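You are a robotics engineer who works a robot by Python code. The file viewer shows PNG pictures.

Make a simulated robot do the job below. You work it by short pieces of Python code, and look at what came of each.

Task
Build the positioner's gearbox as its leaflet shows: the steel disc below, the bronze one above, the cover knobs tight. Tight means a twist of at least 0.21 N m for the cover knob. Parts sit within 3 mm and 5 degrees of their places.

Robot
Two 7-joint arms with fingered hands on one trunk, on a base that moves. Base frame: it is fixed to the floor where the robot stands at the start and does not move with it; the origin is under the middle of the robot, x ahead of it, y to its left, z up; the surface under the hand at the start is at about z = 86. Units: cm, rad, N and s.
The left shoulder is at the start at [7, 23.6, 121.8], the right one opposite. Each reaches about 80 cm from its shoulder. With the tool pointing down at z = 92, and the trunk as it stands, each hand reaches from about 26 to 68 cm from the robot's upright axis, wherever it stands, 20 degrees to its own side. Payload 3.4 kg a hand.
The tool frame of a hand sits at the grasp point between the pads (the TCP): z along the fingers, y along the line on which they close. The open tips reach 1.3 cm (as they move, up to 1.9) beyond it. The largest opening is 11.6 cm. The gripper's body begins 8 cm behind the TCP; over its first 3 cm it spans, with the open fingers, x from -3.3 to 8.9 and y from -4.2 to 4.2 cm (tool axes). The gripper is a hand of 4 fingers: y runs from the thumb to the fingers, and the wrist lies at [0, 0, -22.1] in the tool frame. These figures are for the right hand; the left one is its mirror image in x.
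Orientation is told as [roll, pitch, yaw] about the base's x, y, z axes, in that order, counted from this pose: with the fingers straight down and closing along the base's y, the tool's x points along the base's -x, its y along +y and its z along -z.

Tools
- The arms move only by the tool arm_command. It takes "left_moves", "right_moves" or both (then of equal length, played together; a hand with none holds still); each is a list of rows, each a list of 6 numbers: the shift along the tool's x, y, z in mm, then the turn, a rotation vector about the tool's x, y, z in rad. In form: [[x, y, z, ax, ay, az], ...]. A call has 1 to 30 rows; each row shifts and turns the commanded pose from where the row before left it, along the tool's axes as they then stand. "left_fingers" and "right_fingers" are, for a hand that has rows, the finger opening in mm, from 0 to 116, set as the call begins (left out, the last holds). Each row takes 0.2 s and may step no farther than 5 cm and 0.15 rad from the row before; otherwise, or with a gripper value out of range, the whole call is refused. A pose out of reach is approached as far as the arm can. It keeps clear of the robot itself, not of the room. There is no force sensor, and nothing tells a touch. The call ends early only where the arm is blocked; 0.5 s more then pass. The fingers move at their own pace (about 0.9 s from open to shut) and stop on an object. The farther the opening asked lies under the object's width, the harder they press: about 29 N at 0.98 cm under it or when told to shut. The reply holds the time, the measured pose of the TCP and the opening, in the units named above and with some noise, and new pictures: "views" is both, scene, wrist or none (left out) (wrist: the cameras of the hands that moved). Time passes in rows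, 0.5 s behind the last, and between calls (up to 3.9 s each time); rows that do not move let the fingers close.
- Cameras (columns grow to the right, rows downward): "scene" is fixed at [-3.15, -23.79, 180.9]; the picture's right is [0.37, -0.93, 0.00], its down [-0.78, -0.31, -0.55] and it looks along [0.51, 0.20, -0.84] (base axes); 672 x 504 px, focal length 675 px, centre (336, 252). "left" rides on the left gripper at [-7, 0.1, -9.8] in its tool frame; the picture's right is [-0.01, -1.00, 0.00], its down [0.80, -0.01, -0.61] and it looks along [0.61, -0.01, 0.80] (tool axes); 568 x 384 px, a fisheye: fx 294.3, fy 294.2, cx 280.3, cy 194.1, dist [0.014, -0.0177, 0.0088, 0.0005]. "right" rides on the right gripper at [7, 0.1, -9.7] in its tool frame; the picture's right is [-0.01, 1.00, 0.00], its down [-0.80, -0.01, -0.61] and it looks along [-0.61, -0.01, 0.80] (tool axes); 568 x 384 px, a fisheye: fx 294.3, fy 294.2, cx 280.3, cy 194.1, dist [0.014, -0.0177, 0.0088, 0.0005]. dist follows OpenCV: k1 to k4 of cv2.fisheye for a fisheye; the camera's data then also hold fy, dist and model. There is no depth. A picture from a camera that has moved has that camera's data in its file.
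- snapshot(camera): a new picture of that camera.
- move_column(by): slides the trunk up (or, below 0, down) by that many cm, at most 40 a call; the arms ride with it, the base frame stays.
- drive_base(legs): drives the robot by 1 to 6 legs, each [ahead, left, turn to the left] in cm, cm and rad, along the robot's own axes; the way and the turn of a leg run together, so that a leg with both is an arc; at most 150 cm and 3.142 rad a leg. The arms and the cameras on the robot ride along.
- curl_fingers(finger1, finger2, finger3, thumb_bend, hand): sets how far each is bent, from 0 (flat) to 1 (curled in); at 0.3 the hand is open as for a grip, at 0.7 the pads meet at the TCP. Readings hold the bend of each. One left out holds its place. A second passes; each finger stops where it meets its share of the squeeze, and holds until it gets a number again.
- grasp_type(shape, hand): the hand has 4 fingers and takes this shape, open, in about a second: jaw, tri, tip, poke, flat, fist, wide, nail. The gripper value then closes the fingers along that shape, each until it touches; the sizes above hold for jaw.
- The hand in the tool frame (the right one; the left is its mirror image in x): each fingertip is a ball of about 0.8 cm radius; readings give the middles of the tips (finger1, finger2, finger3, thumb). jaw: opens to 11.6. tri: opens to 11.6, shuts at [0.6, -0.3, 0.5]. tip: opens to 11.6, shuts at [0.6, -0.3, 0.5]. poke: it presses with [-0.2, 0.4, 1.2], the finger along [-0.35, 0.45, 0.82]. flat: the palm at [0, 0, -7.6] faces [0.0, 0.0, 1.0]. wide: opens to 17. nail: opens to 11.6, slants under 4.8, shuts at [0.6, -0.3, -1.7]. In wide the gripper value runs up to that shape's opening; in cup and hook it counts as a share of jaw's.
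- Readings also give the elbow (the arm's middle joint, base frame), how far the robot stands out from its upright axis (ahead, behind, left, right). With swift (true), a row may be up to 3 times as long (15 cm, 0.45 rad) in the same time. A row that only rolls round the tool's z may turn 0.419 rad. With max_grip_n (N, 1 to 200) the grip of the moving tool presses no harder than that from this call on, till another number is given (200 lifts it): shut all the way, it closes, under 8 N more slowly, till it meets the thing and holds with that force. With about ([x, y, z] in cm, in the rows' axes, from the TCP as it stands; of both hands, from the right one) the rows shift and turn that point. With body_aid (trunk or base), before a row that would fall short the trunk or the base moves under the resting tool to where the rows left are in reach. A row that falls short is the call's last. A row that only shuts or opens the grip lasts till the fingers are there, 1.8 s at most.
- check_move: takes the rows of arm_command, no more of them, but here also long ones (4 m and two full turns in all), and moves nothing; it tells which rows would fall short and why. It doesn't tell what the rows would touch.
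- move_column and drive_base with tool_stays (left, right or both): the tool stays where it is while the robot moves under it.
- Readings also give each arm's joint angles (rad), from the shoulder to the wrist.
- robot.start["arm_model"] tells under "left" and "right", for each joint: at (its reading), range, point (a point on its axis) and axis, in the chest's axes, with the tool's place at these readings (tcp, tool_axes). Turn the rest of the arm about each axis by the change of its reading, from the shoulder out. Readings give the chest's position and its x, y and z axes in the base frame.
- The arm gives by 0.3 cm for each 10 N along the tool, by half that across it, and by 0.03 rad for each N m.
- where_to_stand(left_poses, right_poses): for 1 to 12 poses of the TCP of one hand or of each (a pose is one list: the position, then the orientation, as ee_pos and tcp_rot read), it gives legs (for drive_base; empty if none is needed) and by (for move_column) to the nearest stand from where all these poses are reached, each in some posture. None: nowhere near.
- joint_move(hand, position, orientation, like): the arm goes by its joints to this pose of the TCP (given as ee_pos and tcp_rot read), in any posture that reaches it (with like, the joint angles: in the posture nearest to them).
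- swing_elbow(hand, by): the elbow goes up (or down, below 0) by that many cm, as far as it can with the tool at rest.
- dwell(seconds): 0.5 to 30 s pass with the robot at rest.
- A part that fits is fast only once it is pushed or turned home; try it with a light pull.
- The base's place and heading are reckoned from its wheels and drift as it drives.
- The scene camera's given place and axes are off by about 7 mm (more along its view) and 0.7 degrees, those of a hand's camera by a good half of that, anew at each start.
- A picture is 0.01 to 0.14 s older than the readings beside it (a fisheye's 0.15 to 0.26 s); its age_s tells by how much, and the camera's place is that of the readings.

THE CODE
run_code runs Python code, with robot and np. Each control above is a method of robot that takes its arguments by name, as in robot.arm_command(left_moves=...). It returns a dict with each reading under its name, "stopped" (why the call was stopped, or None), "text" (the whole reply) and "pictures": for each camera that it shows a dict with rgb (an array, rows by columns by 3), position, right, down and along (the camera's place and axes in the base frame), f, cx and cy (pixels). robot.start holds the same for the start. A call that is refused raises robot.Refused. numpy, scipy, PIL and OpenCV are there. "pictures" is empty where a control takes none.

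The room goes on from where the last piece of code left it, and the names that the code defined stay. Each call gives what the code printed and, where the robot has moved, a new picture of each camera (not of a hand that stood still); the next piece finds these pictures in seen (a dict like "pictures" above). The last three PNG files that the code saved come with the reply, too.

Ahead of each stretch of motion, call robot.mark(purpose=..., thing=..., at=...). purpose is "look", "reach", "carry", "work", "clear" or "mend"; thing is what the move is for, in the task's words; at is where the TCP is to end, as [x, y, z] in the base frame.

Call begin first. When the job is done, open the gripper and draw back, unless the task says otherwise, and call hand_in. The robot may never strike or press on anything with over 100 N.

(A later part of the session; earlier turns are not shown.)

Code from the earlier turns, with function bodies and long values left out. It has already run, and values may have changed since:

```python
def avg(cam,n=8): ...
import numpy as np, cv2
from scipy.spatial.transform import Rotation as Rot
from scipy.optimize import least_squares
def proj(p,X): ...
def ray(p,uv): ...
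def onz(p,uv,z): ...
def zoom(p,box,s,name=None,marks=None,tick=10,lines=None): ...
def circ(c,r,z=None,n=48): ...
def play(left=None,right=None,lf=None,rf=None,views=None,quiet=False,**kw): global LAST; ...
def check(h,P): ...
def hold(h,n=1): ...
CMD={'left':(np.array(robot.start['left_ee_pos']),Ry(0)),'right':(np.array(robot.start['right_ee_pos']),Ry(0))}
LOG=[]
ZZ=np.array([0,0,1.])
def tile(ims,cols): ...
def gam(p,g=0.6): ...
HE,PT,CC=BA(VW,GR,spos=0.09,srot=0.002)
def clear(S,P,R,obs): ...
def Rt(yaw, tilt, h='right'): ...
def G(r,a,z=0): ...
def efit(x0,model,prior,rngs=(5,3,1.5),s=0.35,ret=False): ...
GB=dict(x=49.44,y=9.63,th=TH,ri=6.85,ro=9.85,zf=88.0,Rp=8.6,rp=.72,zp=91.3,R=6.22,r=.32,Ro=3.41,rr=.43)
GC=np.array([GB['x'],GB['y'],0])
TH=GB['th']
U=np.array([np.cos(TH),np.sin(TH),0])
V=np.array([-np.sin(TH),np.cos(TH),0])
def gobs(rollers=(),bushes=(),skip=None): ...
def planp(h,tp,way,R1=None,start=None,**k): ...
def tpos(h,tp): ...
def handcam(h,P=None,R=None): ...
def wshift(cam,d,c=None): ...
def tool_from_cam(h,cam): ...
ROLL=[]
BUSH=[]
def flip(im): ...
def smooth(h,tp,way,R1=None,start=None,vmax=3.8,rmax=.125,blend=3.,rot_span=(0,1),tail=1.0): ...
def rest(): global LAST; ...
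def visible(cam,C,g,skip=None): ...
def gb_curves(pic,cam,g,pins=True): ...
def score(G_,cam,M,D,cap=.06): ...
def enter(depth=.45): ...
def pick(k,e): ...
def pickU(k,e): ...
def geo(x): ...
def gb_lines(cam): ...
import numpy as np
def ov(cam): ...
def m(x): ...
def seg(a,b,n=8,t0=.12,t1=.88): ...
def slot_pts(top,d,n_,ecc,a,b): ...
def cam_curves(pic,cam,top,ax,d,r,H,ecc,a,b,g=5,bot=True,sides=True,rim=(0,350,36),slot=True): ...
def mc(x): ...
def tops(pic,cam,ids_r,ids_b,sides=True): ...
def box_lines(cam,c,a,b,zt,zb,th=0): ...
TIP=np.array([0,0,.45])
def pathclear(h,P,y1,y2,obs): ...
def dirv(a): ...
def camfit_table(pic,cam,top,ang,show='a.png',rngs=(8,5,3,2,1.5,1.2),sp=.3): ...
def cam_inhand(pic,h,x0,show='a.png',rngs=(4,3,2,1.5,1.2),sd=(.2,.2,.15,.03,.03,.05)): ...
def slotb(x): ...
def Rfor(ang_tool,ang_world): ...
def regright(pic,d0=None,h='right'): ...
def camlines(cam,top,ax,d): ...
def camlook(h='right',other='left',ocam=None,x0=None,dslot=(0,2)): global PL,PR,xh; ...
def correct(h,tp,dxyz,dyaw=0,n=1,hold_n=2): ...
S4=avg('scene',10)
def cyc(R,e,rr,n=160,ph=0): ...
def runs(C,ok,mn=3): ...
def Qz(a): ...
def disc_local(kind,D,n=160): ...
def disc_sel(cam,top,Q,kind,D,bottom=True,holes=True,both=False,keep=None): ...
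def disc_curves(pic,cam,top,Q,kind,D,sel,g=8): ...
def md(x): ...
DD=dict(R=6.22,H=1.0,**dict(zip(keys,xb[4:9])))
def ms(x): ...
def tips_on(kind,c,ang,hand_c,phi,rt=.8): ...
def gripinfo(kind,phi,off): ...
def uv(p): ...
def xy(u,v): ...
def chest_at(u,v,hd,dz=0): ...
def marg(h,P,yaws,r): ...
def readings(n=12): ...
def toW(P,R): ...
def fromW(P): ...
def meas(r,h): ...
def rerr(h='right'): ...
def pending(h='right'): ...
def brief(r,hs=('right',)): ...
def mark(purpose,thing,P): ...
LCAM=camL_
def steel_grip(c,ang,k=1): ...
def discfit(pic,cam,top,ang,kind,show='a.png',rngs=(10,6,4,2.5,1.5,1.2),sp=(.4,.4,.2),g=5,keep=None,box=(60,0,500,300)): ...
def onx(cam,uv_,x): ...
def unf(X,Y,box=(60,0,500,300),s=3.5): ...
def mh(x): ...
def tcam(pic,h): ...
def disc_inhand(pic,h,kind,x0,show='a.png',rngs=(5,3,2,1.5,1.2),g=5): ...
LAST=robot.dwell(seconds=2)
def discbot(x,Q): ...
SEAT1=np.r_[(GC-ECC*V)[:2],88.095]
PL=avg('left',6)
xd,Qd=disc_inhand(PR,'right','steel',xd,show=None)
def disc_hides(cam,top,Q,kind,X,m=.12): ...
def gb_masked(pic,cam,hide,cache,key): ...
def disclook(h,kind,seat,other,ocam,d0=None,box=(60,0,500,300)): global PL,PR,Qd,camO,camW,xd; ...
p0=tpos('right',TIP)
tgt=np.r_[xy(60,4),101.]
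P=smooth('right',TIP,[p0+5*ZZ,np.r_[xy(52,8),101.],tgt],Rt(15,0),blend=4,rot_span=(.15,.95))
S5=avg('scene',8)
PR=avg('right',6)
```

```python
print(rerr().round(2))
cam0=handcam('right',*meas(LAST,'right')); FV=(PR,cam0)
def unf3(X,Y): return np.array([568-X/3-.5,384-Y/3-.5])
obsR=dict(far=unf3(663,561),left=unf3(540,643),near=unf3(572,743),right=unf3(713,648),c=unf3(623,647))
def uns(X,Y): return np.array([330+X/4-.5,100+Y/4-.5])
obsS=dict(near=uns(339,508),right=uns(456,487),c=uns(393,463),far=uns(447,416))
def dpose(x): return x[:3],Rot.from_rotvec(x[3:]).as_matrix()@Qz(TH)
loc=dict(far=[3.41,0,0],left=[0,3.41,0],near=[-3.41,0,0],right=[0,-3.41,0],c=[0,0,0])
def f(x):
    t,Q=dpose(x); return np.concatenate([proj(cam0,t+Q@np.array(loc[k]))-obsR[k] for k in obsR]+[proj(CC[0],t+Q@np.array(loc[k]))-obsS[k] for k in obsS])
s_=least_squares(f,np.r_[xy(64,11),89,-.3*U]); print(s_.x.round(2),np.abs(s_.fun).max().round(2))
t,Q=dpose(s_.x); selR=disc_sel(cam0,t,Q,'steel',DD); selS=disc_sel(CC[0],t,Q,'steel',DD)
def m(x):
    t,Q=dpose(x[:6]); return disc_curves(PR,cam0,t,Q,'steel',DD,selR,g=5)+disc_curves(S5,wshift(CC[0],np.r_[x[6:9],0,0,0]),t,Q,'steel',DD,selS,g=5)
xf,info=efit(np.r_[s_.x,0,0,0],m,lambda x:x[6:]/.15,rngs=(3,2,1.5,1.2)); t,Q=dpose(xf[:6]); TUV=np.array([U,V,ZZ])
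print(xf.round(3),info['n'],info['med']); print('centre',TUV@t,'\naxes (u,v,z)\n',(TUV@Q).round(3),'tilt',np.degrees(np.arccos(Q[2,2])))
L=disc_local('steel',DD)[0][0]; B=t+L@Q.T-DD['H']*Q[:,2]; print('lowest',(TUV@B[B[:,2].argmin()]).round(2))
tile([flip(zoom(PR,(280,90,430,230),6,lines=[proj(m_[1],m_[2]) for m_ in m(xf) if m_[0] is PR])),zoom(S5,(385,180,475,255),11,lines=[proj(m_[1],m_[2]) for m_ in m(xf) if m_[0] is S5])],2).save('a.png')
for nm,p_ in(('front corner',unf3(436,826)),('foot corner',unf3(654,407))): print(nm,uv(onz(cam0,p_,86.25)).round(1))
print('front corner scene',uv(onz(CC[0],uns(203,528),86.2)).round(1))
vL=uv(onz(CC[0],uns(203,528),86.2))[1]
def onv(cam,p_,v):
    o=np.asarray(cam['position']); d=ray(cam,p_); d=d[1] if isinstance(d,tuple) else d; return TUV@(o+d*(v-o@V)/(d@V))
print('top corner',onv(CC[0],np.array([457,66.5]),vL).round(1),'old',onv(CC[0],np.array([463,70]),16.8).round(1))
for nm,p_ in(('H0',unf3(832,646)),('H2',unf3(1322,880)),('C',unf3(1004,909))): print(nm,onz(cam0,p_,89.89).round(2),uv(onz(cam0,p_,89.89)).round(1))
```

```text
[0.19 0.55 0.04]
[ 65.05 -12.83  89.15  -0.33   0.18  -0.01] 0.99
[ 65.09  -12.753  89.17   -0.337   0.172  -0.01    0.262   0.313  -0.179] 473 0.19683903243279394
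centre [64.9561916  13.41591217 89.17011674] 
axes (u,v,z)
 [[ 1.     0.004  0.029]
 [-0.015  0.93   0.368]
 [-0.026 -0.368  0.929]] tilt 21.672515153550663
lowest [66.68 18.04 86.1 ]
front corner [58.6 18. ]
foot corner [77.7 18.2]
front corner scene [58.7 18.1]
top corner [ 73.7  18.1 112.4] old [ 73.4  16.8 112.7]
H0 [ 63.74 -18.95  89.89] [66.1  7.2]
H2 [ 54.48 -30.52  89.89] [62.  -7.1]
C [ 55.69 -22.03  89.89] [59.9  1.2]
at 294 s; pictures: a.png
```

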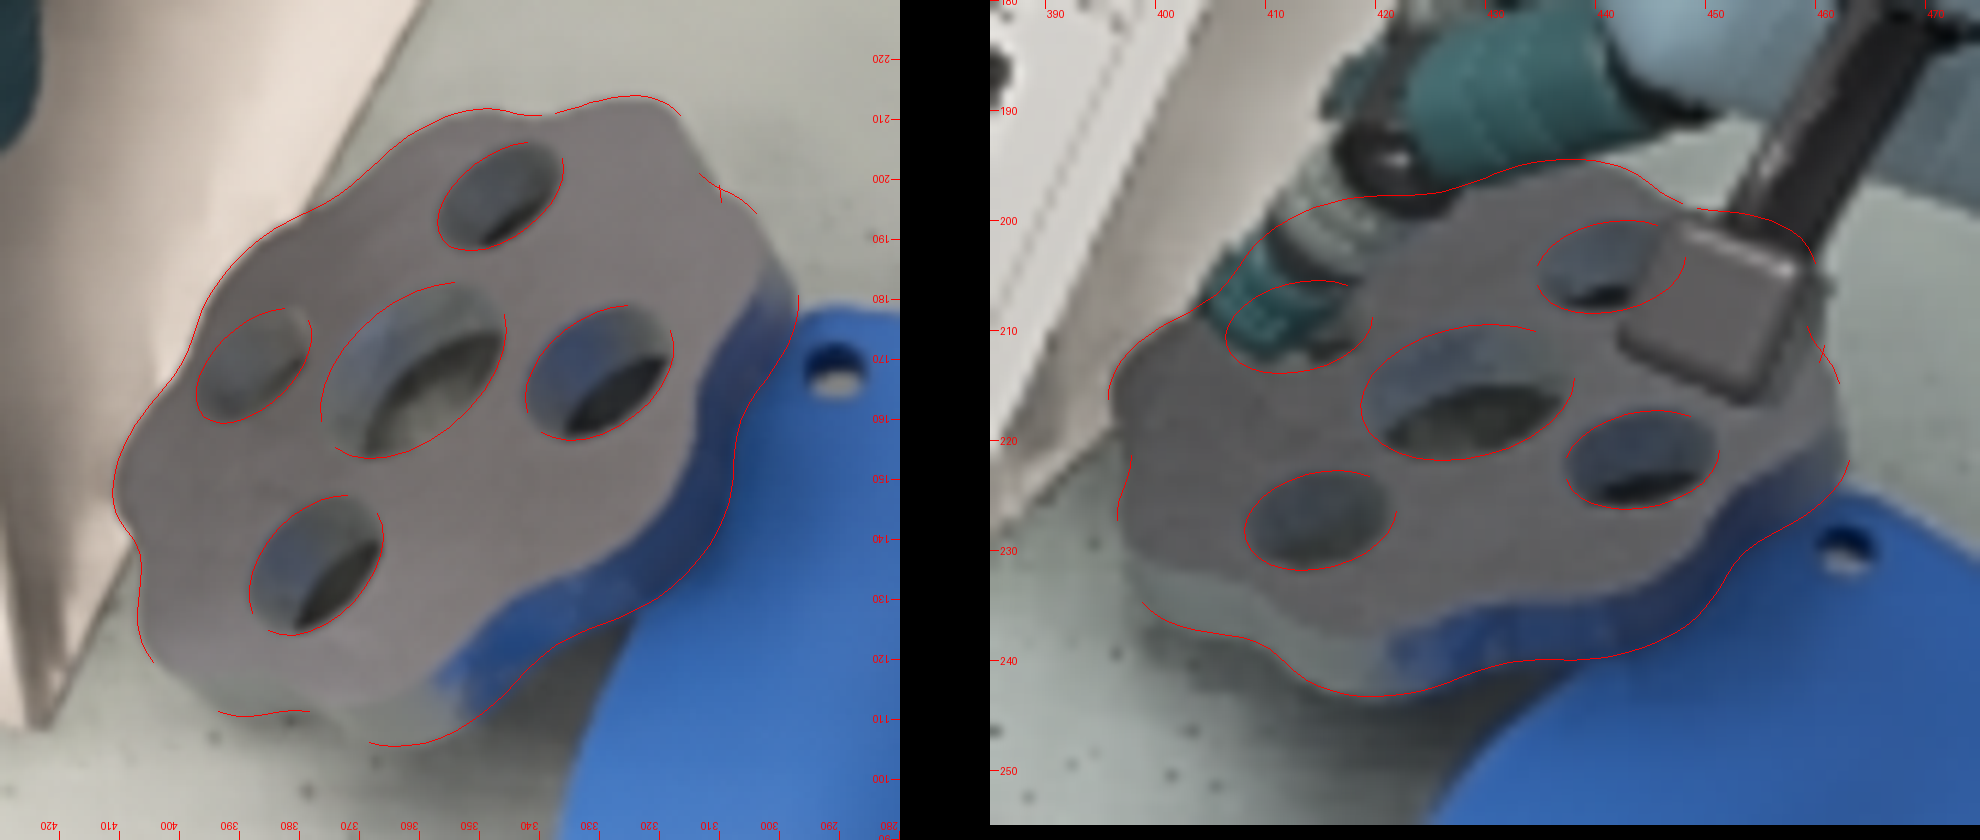

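```python
DT,DQ=t.copy(),Q.copy(); COVER=np.array([55.69,-22.03,89.89]); H0=np.array([63.74,-18.95,89.89]); CANG=np.arctan2(*(H0-COVER)[[1,0]])
def finger_sph(y,sx,sy):
    tz=.52 if y<=6.6 else .52-.58*(y-6.6); sg=np.radians(np.interp(y,[1.08,5.7,7.5],[-42,0,17])); S=[]
    for l,r_ in zip(np.linspace(0,4.2,9),np.linspace(.8,1.2,9)): S.append([sx,sy*(y-l*np.sin(sg)),tz-l*np.cos(sg),r_])
    k=np.array(S[-1]); b=np.array([sx,sy*2.75,-8.1,1.25]); S+=[k+(b-k)*s for s in np.linspace(.2,1,5)]
    return np.array(S)
def hand2(yf,yr,cx=1):
    S=[finger_sph(yf[0],1.9*cx,1),finger_sph(yf[1],1.9*cx,-1),finger_sph(yr[0],-1.9*cx,1),finger_sph(yr[1],-1.9*cx,-1)]
    S.append(np.array([[x_,y_,z_,1.5] for x_ in(-1.8,0,1.8) for y_ in(-2.7,-1,1,2.7) for z_ in(-9,-10.8)]+[[0,0,z_,3.3] for z_ in(-12,-14,-16,-18)]+[[0,0,-22.1,5.2]]+[[cx*x_,0,-10,1.7] for x_ in(4,5.5,7.2)]))
    return np.vstack(S)
def d_board(W):
    w=W@TUV.T; a=np.array([15,26.2]); a/=np.linalg.norm(a); q=w[:,[0,2]]-[58.7,86.2]; s=q@a; n_=q@[a[1],-a[0]]
    return np.sqrt(np.maximum(0,18.05-w[:,1])**2+np.maximum(0,np.abs(n_-.2)-.25)**2+np.maximum(0,np.maximum(-s,s-30.3))**2)
def cover_poly(c,ang):
    a=np.linspace(0,2*np.pi,72,endpoint=False); pts=[np.c_[7.3*np.cos(a),7.3*np.sin(a)]]+[8.62*dirv(ang+k*2*np.pi/3)[:2]+np.c_[.95*np.cos(a),.95*np.sin(a)] for k in range(3)]
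    return cv2.convexHull((np.vstack(pts)+c[:2]).astype(np.float32))
def d_cover(W):
    hull=cover_poly(COVER,CANG); d2=np.array([max(0,-cv2.pointPolygonTest(hull,(float(p_[0]),float(p_[1])),True)) for p_ in W]); return np.hypot(d2,np.maximum(0,W[:,2]-89.89))
def env_clear(S,P,R):
    W=P+S[:,:3]@R.T; return np.array([(d_board(W)-S[:,3]).min(),(d_cover(W)-S[:,3]).min(),(W[:,2]-S[:,3]).min()-86.18])
def grip_local(phi_rel,dx,depth,delta):
    "tool pose in the disc's frame: +x toward phi_rel, rear tips dx behind the disc centre and depth under its top face, hand leaning delta toward +x"
    ex=dirv(phi_rel); z=-(ZZ*np.cos(delta)+ex*np.sin(delta)); x_=ex*np.cos(delta)-ZZ*np.sin(delta); R=np.c_[x_,np.cross(z,x_),z]
    return -dx*ex-depth*ZZ-R@np.array([-1.9,0,.55]),R
postobs=gobs(ROLL,BUSH)[:9]+gobs(ROLL,BUSH)[13:19]
for nm,pr_,dxs,pl in(('phi70',-110,(.6,.7,.8),np.pi),('phi270',-90,(1.15,1.25),0)):
  for dl in(4,7,10,13,16):
    for dx in dxs:
        Pl,Rl=grip_local(np.radians(pr_),dx,.75,np.radians(dl)); P_,R_=DT+DQ@Pl,DQ@Rl
        yf,yr=((5.0,5.0),(6.2,6.2)) if nm=='phi70' else ((5.6,5.6),(5.9,5.9))
        c1_=env_clear(hand2((7.3,7.3),(7.3,7.3)),P_,R_); c2=env_clear(hand2(yf,yr),P_,R_)
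        Qw=Qz(TH+pl); S=hand2(yf,yr); low=(Pl+S[:,:3]@Rl.T)[:,2]-S[:,3]; gap=-low.min()-1.1
        cg=min(clear(S,SEAT1+(1.1+gap+.1+dz)*ZZ+Qw@Pl,Qw@Rl,postobs) for dz in(0,.7,1.4,2))
        print(nm,dl,dx,'open',c1_.round(2),'shut',c2.round(2),'release height %.2f gearbox clr %.2f'%(gap+.1,cg))
```

```text
phi70 4 0.6 open [-0.23  2.91  0.95] shut [-0.23  1.05  0.68] release height 0.79 gearbox clr 0.11
phi70 4 0.7 open [-0.32  2.95  0.92] shut [-0.32  1.13  0.64] release height 0.79 gearbox clr 0.21
phi70 4 0.8 open [-0.42  3.    0.88] shut [-0.42  1.2   0.61] release height 0.79 gearbox clr 0.24
phi70 7 0.6 open [0.38 2.83 0.96] shut [0.38 1.02 0.68] release height 0.98 gearbox clr 0.03
phi70 7 0.7 open [0.29 2.87 0.92] shut [0.29 1.1  0.64] release height 0.98 gearbox clr 0.12
phi70 7 0.8 open [0.19 2.91 0.89] shut [0.19 1.17 0.61] release height 0.98 gearbox clr 0.22
phi70 10 0.6 open [0.89 2.73 0.96] shut [0.89 1.   0.68] release height 1.18 gearbox clr -0.02
phi70 10 0.7 open [0.79 2.77 0.93] shut [0.79 1.08 0.64] release height 1.18 gearbox clr 0.07
phi70 10 0.8 open [0.69 2.81 0.89] shut [0.69 1.15 0.61] release height 1.18 gearbox clr 0.16
phi70 13 0.6 open [1.38 2.64 0.97] shut [1.33 0.99 0.68] release height 1.38 gearbox clr -0.05
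phi70 13 0.7 open [1.28 2.67 0.93] shut [1.23 1.06 0.64] release height 1.38 gearbox clr 0.05
phi70 13 0.8 open [1.19 2.72 0.89] shut [1.13 1.14 0.61] release height 1.38 gearbox clr 0.14
phi70 16 0.6 open [1.46 2.52 0.97] shut [1.42 0.97 0.68] release height 1.57 gearbox clr -0.10
phi70 16 0.7 open [1.36 2.56 0.93] shut [1.32 1.05 0.64] release height 1.57 gearbox clr 0.00
phi70 16 0.8 open [1.26 2.6  0.9 ] shut [1.22 1.12 0.61] release height 1.57 gearbox clr 0.10
phi270 4 1.15 open [-0.99  1.76  1.3 ] shut [-0.99  1.37  0.95] release height 0.79 gearbox clr 0.11
phi270 4 1.25 open [-1.07  1.85  1.26] shut [-1.07  1.46  0.91] release height 0.79 gearbox clr 0.21
phi270 7 1.15 open [-0.41  1.69  1.3 ] shut [-0.41  1.32  0.95] release height 0.98 gearbox clr 0.03
phi270 7 1.25 open [-0.5   1.78  1.27] shut [-0.5   1.41  0.91] release height 0.98 gearbox clr 0.12
phi270 10 1.15 open [0.17 1.62 1.31] shut [0.17 1.27 0.95] release height 1.18 gearbox clr -0.02
phi270 10 1.25 open [0.08 1.71 1.27] shut [0.08 1.36 0.91] release height 1.18 gearbox clr 0.07
phi270 13 1.15 open [0.76 1.56 1.31] shut [0.76 1.23 0.95] release height 1.38 gearbox clr -0.05
phi270 13 1.25 open [0.66 1.65 1.28] shut [0.66 1.33 0.91] release height 1.38 gearbox clr 0.05
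phi270 16 1.15 open [1.35 1.46 1.32] shut [1.35 1.21 0.95] release height 1.57 gearbox clr -0.10
phi270 16 1.25 open [1.25 1.55 1.28] shut [1.25 1.3  0.91] release height 1.57 gearbox clr -0.00
at 294 s; pictures: none, as the robot has not moved
```

```python
GL=grip_local(np.radians(-110),.78,.78,np.radians(9)); Pg,Rg=DT+DQ@GL[0],DQ@GL[1]
Z0=np.zeros(3); pre=Pg+Rg@np.array([1.6,0,-2.2]); pre2=Pg+Rg@np.array([4.5,0,-7.5])
P=smooth('right',Z0,[pre2,pre],Rg,blend=3,rot_span=(0,.8),vmax=2.5)
S=hand2((7.5,7.5),(7.5,7.5)); print(len(P),check('right',P)); print(np.array([env_clear(S,*p_) for p_ in P]).round(1).T)
assert min(env_clear(S,*p_).min() for p_ in P)>1.2
mark('mend','steel disc',Pg)
play(right=P+[P[-1]]); rest(); print(rerr().round(2))
PR=avg('right',4); cam=handcam('right',*meas(LAST,'right'))
def disc6(pic,cam,t0,Q0,kind,rngs=(8,5,3,2,1.5,1.2),show='a.png',box=(60,0,500,330)):
    sel=disc_sel(cam,t0,Q0,kind,DD)
    def m(x): return disc_curves(pic,cam,t0+x[:3],Rot.from_rotvec(x[3:]).as_matrix()@Q0,kind,DD,sel,g=5)
    x,info=efit(np.zeros(6),m,lambda x:np.r_[x[:3]/.4,x[3:]/.03],rngs=rngs)
    if show: flip(zoom(pic,box,3.3,lines=[proj(cam,m_[2]) for m_ in m(x)])).save(show)
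    print('disc',x.round(3),info['n'],round(info['med'],2)); return t0+x[:3],Rot.from_rotvec(x[3:]).as_matrix()@Q0
DT2,DQ2=disc6(PR,cam,DT,DQ,'steel')
```

```text
13 every row is in reach
right fingertips at the last pose, as now bent (base frame): [[56.8, -9.7, 91.3], [59.4, -7.0, 90.6], [70.5, -16.9, 92.1], [68.1, -19.6, 92.8]]
[[ 8.   7.5  6.9  6.5  6.1  5.7  5.4  4.7  3.7  2.9  2.5  2.2  2.1]
 [10.5 10.1  9.5  8.9  8.3  7.7  7.   6.   4.8  4.   3.6  3.5  3.5]
 [14.1 13.4 12.5 11.7 10.8  9.8  8.7  7.5  6.3  5.1  4.2  3.7  3.4]]
right t=296.9 pos [ 63.33 -14.05  91.51] err [ 0.04  0.32 -0.05] [-0.08 -0.14 -0.15] w 13.17 stopped None
   tips [[1.88, 7.48, -0.06], [-1.92, 7.58, -0.01], [-1.9, -7.46, 0.02], [1.88, -7.48, 0.01]] q [1.4, 0.74, -1.623, 1.59, 1.319, -1.632, -1.614]
[ 0.06  0.34 -0.07]
disc [-0.029 -0.199 -0.194 -0.003 -0.     0.001] 250 0.2
at 297 s; pictures: scene, right, a.png
```

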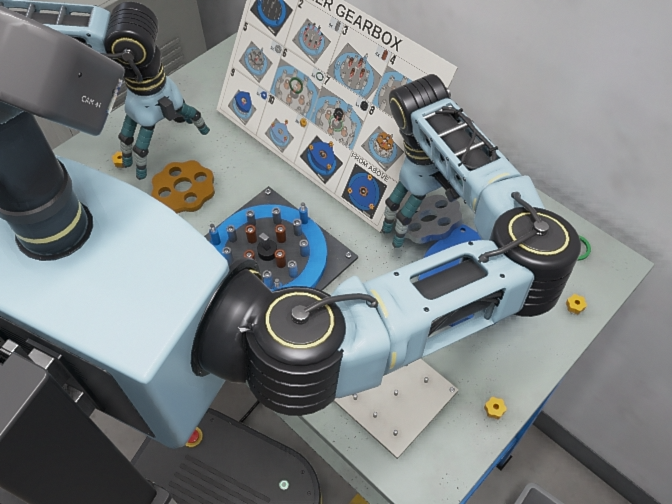

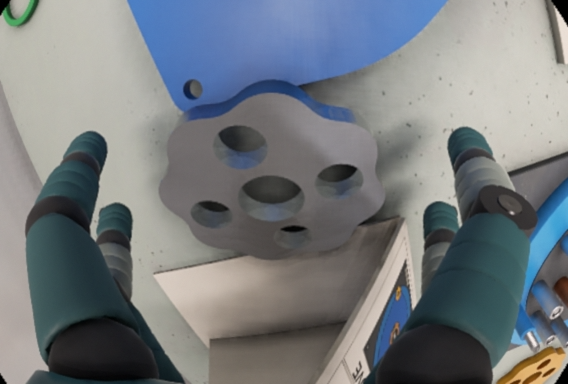

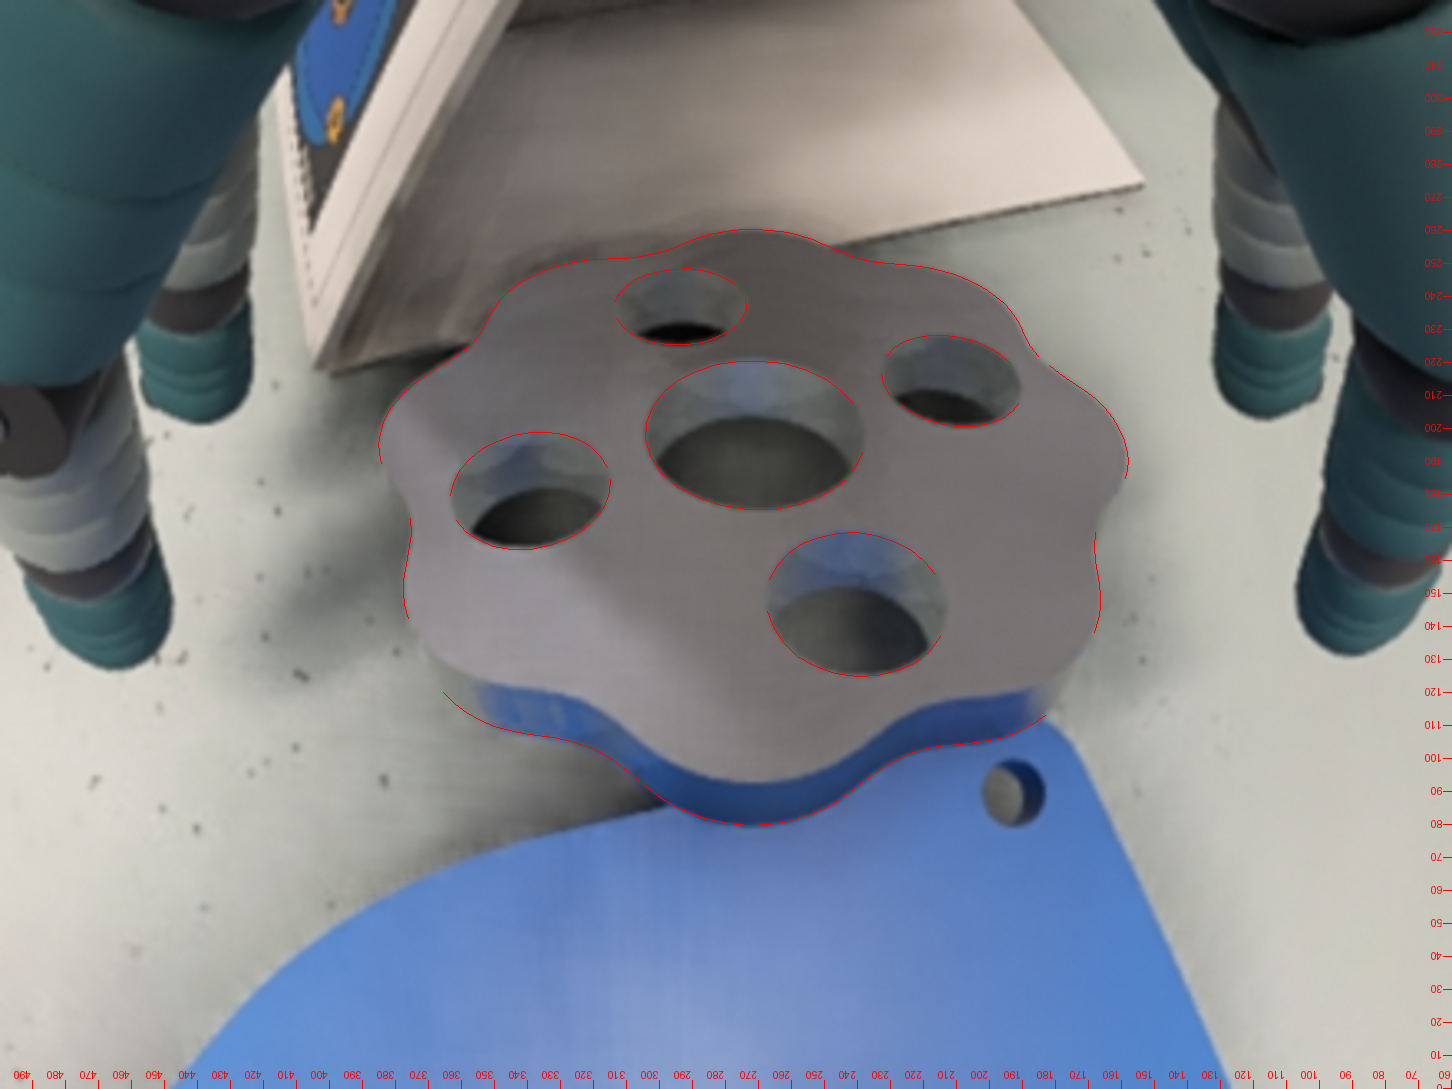

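```python
Pg,Rg=DT2+DQ2@GL[0],DQ2@GL[1]
P=planp('right',Z0,[Pg-np.array([.06,.25,-.07])],Rg,n=3); play(right=P+[P[-1]]*2,quiet=True); rest(); print(rerr().round(2))
def grip_err():
    global PR
    PR=avg('right',4); Pm,Rm=meas(LAST,'right'); cam=handcam('right',Pm,Rm); t_,Q_=disc6(PR,cam,DT2,DQ2,'steel',rngs=(5,3,2,1.5,1.2))
    Pw,Rw=t_+Q_@GL[0],Q_@GL[1]; d_=Rm.T@(Pw-Pm); w_=Rot.from_matrix(Rm.T@Rw).as_rotvec(); print('to go (tool)',d_.round(3),np.degrees(w_).round(2)); return d_,w_
d_,w_=grip_err()
```

```text
[0.06 0.38 0.22]
disc [-0.016  0.015  0.288  0.002  0.001  0.001] 233 0.2
to go (tool) [ 0.094 -0.07   0.028] [-0.07  0.2   0.19]
at 299 s; pictures: scene, right, a.png
```

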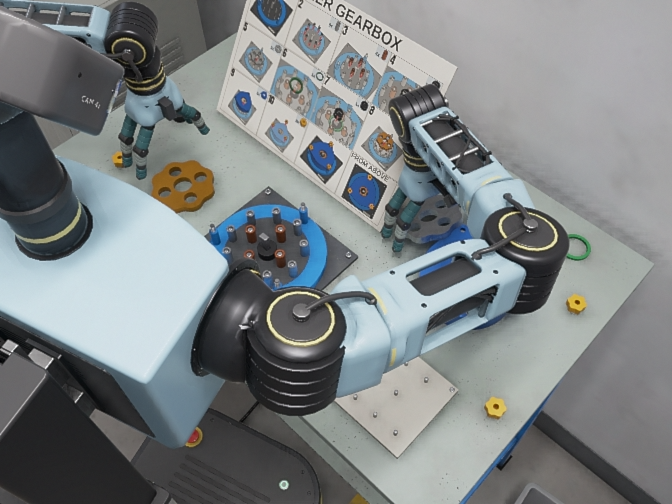

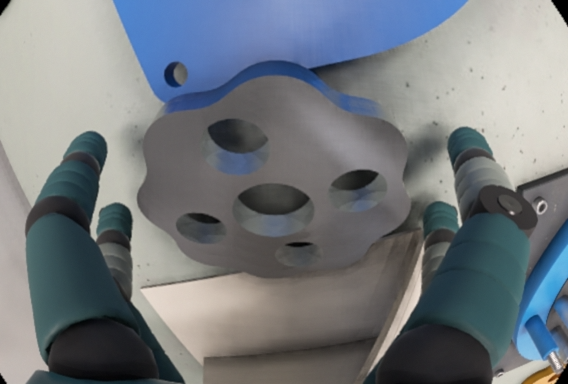

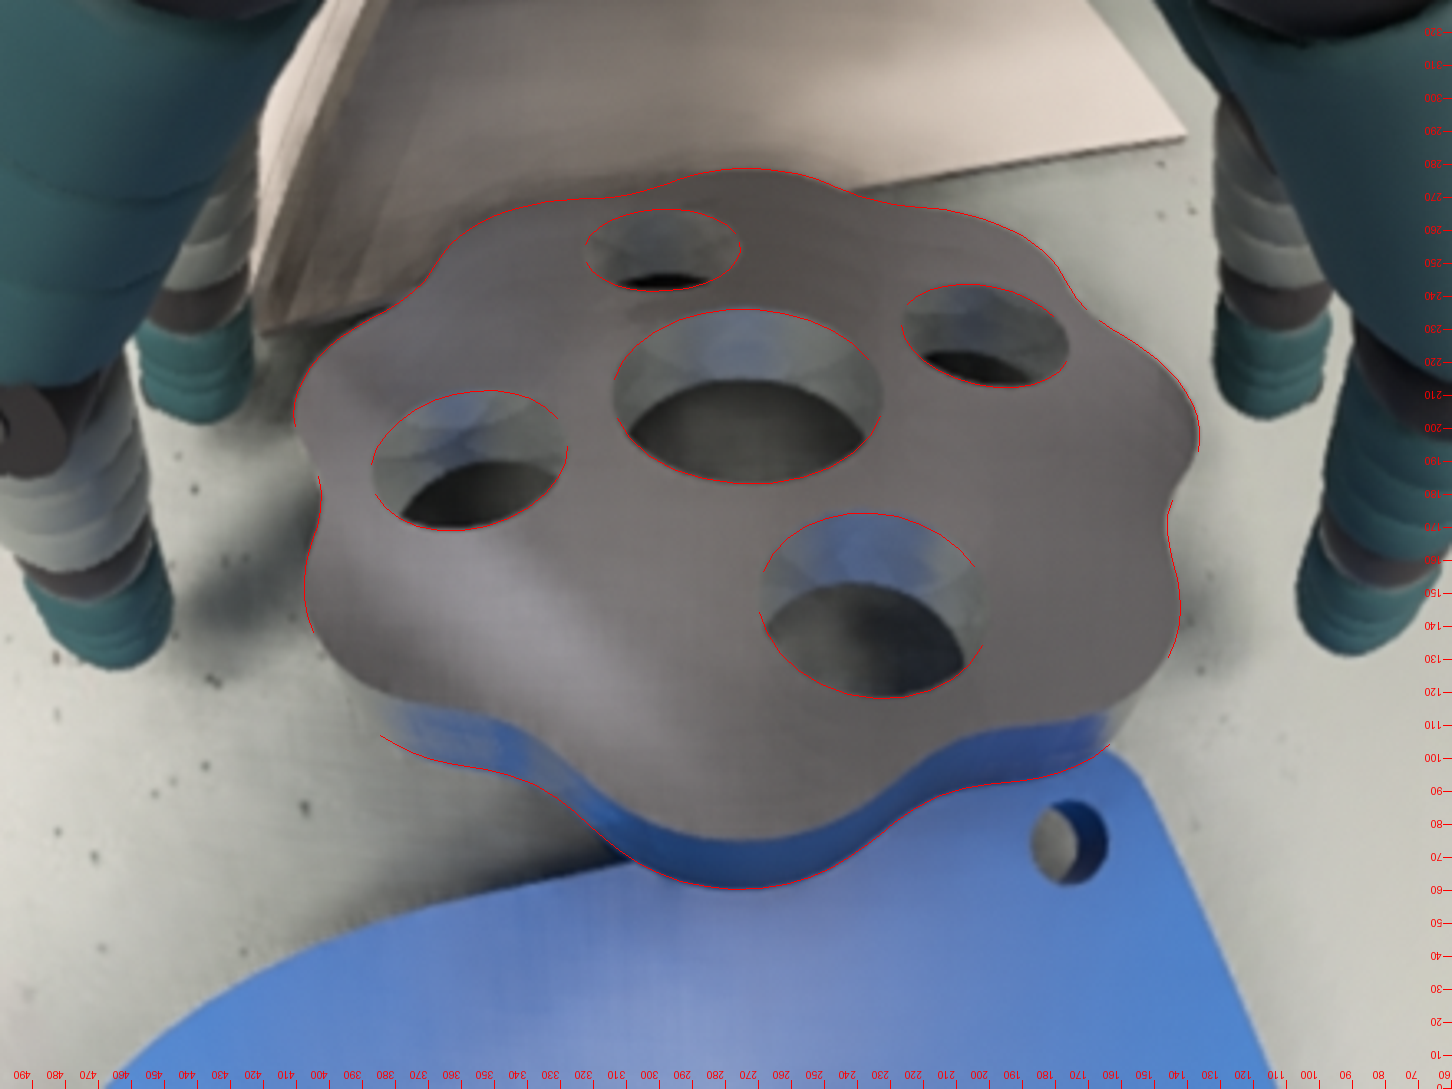

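```python
play(right=hold('right',3),rf=0,max_grip_n=200); rest()
def x_from(Pl,Rl):
    "in-hand parameters of the disc for a tool pose given in the disc's frame"
    top=-Rl.T@Pl; Q=Rl.T; F=np.diag([1.,-1,-1])
    s_=least_squares(lambda y:Rot.from_matrix((Rot.from_rotvec([y[0],y[1],0]).as_matrix()@Qz(y[2])@F).T@Q).as_rotvec(),[0,0,np.arctan2(Q[1,0],Q[0,0])]); return np.r_[top,s_.x]
def depths(x,Q,h='right'): return np.array([(x[:3]-np.array(t_))@Q[:,2] for t_ in LAST[h+'_fingertips']]).round(2)
PR=avg('right',4); xd,Qd=disc_inhand(PR,'right','steel',x_from(*GL)); print('planned',x_from(*GL).round(3),'tip depths',depths(xd,Qd))
```

```text
right t=301.4 pos [ 64.34 -13.59  89.02] err [0.2  0.58 0.05] [ 0.5  -0.19  0.28] w 9.05 stopped None
   tips [[1.85, 5.28, 0.46], [-1.95, 6.17, 0.69], [-1.91, -6.16, 0.45], [1.76, -4.81, 0.41]] q [1.354, 0.696, -1.635, 1.513, 1.292, -1.578, -1.642]
disc in hand [-1.009 -0.041 -0.292] [  -0.02    9.61 -108.62] 205 0.21
planned [-1.252 -0.    -0.342 -0.     0.157 -1.92 ] tip depths [1.22 0.81 0.63 1.12]
at 302 s; pictures: scene, right, a.png
```

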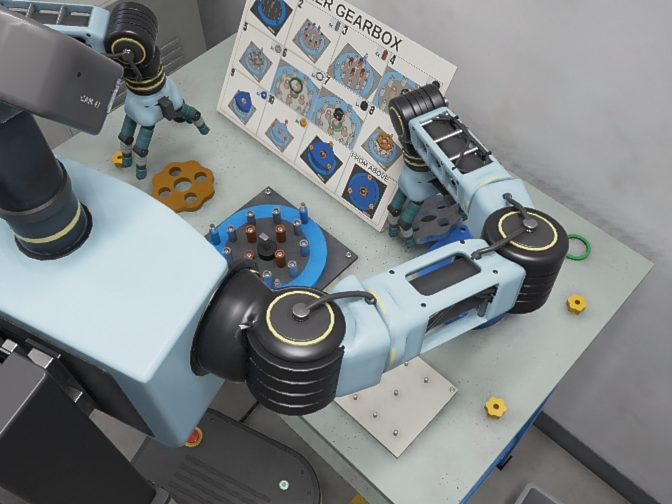

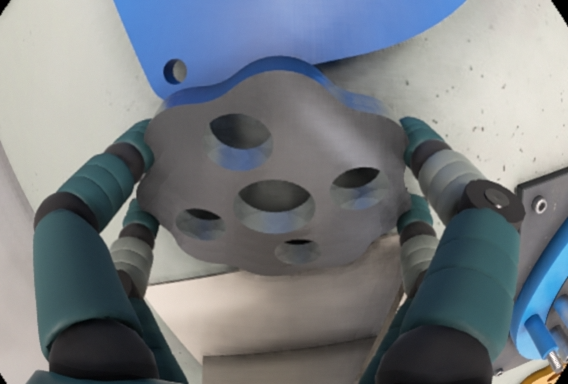

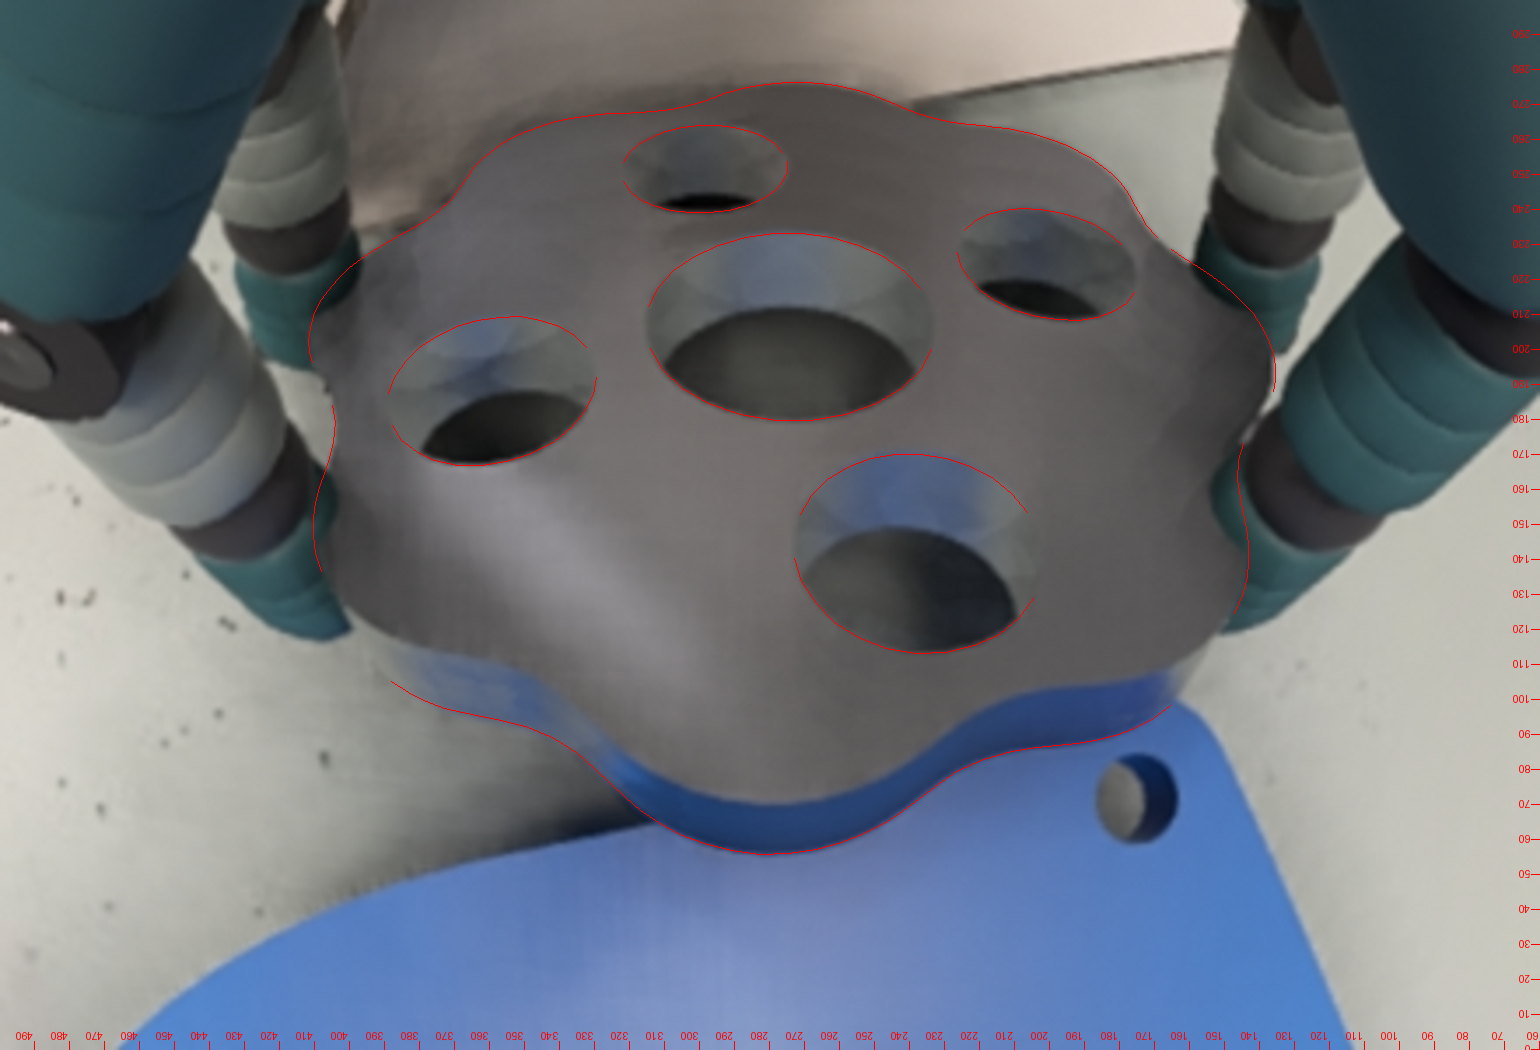

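```python
xd0=xd.copy()
P=planp('right',Z0,[CMD['right'][0]-1.2*V+1.6*ZZ],n=4); mark('mend','steel disc',P[-1][0])
play(right=P+[P[-1]]); rest()
PR=avg('right',4); xd,Qd=disc_inhand(PR,'right','steel',xd); print('tip depths',depths(xd,Qd))
def gbclear(h,xd,Qd,seat,Qw,yf,yr,dzs=(0,.5,1,1.5,2),obs=None):
    R_=Qw@Qd.T; tp=discbot(xd,Qd); S=hand2(yf,yr,1 if h=='right' else -1); low=((S[:,:3]-tp)@R_.T)[:,2]-S[:,3]
    return -low.min(),[round(float(clear(S,seat+(dz-low.min()+.1)*ZZ-R_@tp,R_,obs or postobs)),2) for dz in dzs]
print(np.degrees(xd[5]),gbclear('right',xd,Qd,SEAT1,Qz(TH+np.pi),(5.25,4.8),(6.2,6.2)))
```

```text
right t=303.3 pos [ 63.8  -14.71  90.6 ] err [0.12 0.56 0.03] [ 0.06 -0.    0.26] w 9.05 stopped None
   tips [[1.85, 5.28, 0.46], [-1.82, 6.09, 0.59], [-1.92, -6.02, 0.5], [1.87, -4.77, 0.36]] q [1.379, 0.744, -1.621, 1.562, 1.302, -1.611, -1.648]
disc in hand [-0.993 -0.042 -0.244] [  -0.13   10.49 -108.5 ] 218 0.19
tip depths [1.22 0.68 0.55 1.11]
-108.50004601198795 (np.float64(0.9904232297472829), [0.19, 0.19, 0.19, 0.19, 0.19])
at 304 s; pictures: scene, right, a.png
```

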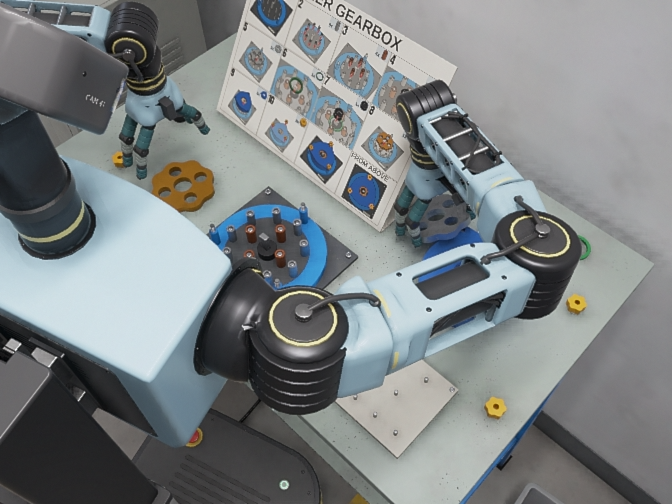

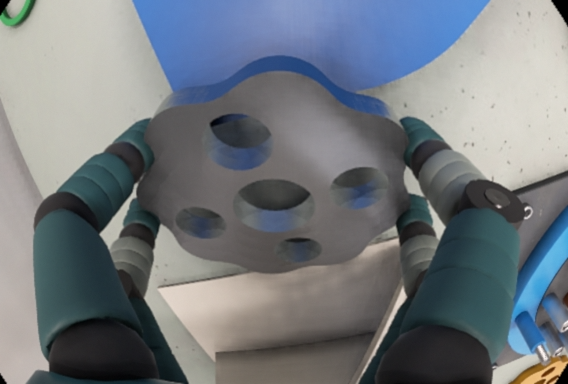

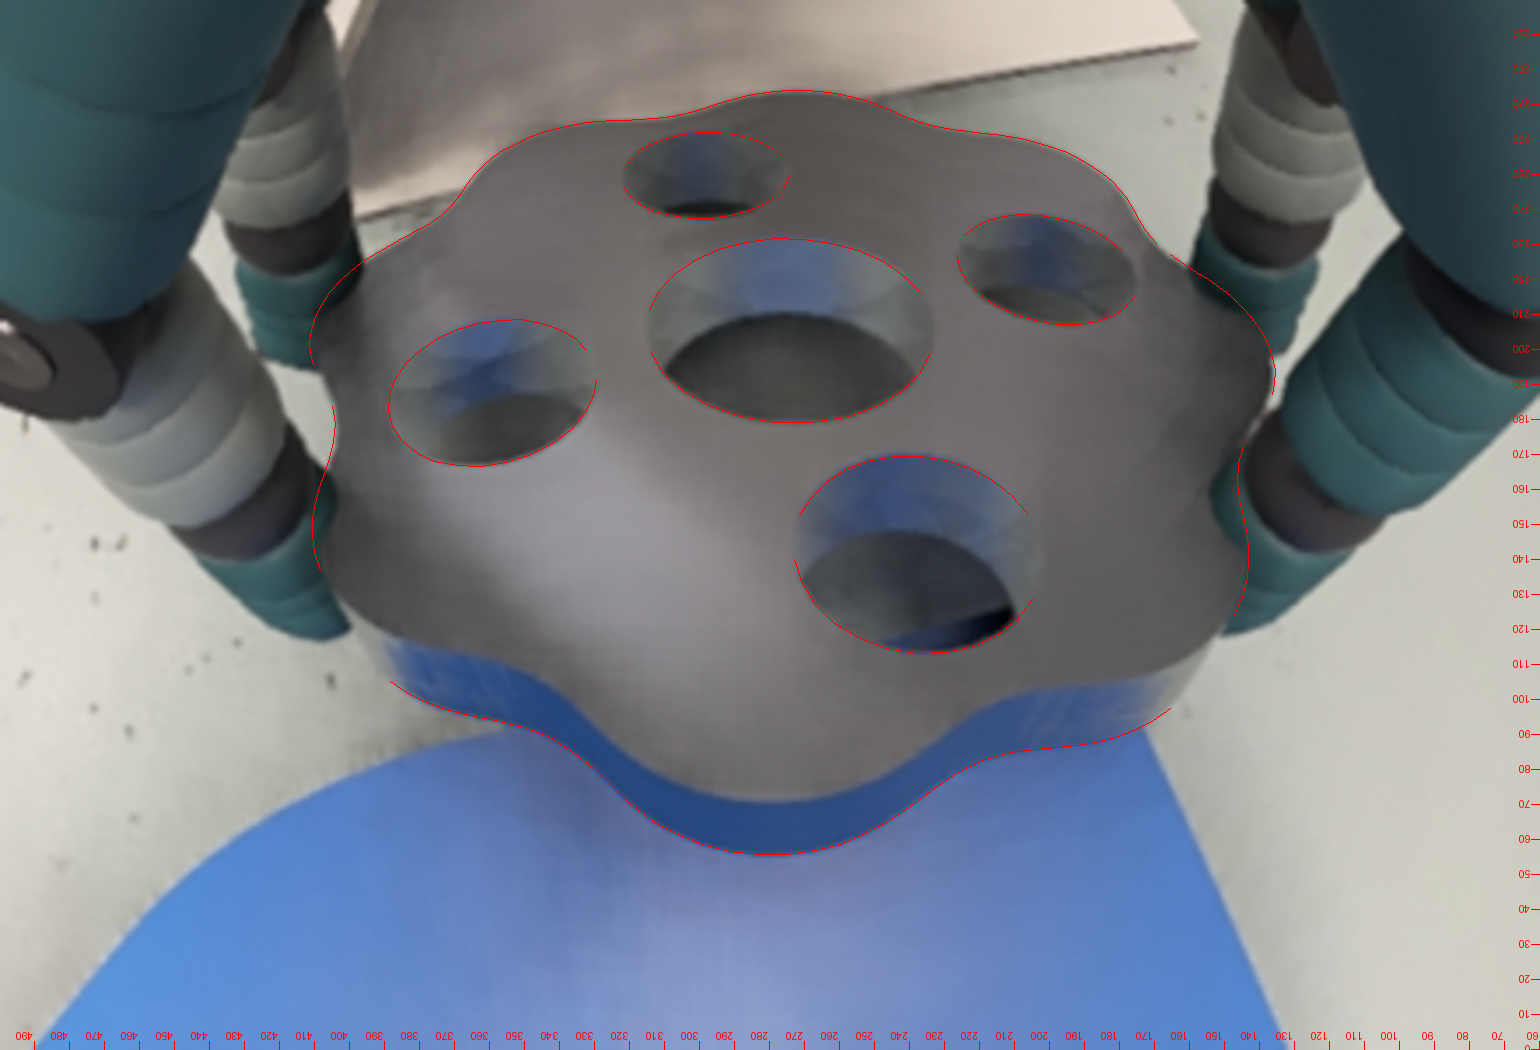

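```python
def disc_sph(xd,Qd,kind='steel'):
    L=disc_local(kind,DD,48)[0][0]*.9; return np.c_[xd[:3]+(L-[0,0,.55])@Qd.T,np.full(len(L),.62)]
tp=discbot(xd,Qd); p0=tpos('right',tp); print(TUV@p0)
R1_=Qz(TH-np.radians(25))@Qd.T
P=smooth('right',tp,[p0-2*V+1.8*ZZ,np.r_[xy(57,8),92.3]-np.array([.1,.5,0])],R1_,blend=2,rot_span=(0.05,1),vmax=1.6,rmax=.09)
S=np.vstack([hand2((5.3,4.8),(6.2,6.2)),disc_sph(xd,Qd)]); print(len(P),check('right',P)); C_=np.array([env_clear(S,p_[0]+[.1,.55,0],p_[1]) for p_ in P]); print(C_.round(1).T)
assert C_.min()>.6
mark('carry','steel disc',P[-1][0]); play(right=P); rest()
PR=avg('right',4); xd,Qd=disc_inhand(PR,'right','steel',xd); print('tip depths',depths(xd,Qd))
```

```text
[64.95851916 11.06303508 89.59769787]
10 every row is in reach
right fingertips at the last pose, as now bent (base frame): [[51.3, -10.5, 92.3], [54.4, -8.1, 92.8], [59.4, -19.2, 93.0], [55.4, -19.6, 92.4]]
[[2.3 2.7 3.  3.2 3.4 3.9 4.6 5.2 5.6 5.8]
 [1.1 1.1 1.2 1.5 1.7 1.7 1.6 1.5 1.5 1.4]
 [1.7 2.7 3.6 4.2 4.6 4.8 4.9 5.  5.1 5.1]]
right t=307.2 pos [ 54.87 -15.05  93.12] err [0.19 0.46 0.14] [-0.14 -0.05  0.11] w 9.04 stopped None
   tips [[1.85, 5.28, 0.46], [-1.82, 6.09, 0.59], [-1.92, -6.02, 0.5], [1.98, -4.79, 0.34]] q [1.276, 1.309, -1.508, 2.194, 1.297, -1.292, -1.169]
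disc in hand [-0.975 -0.057 -0.19 ] [  -0.15   10.95 -108.31] 232 0.2
tip depths [1.19 0.62 0.48 1.07]
at 308 s; pictures: scene, right, a.png
```

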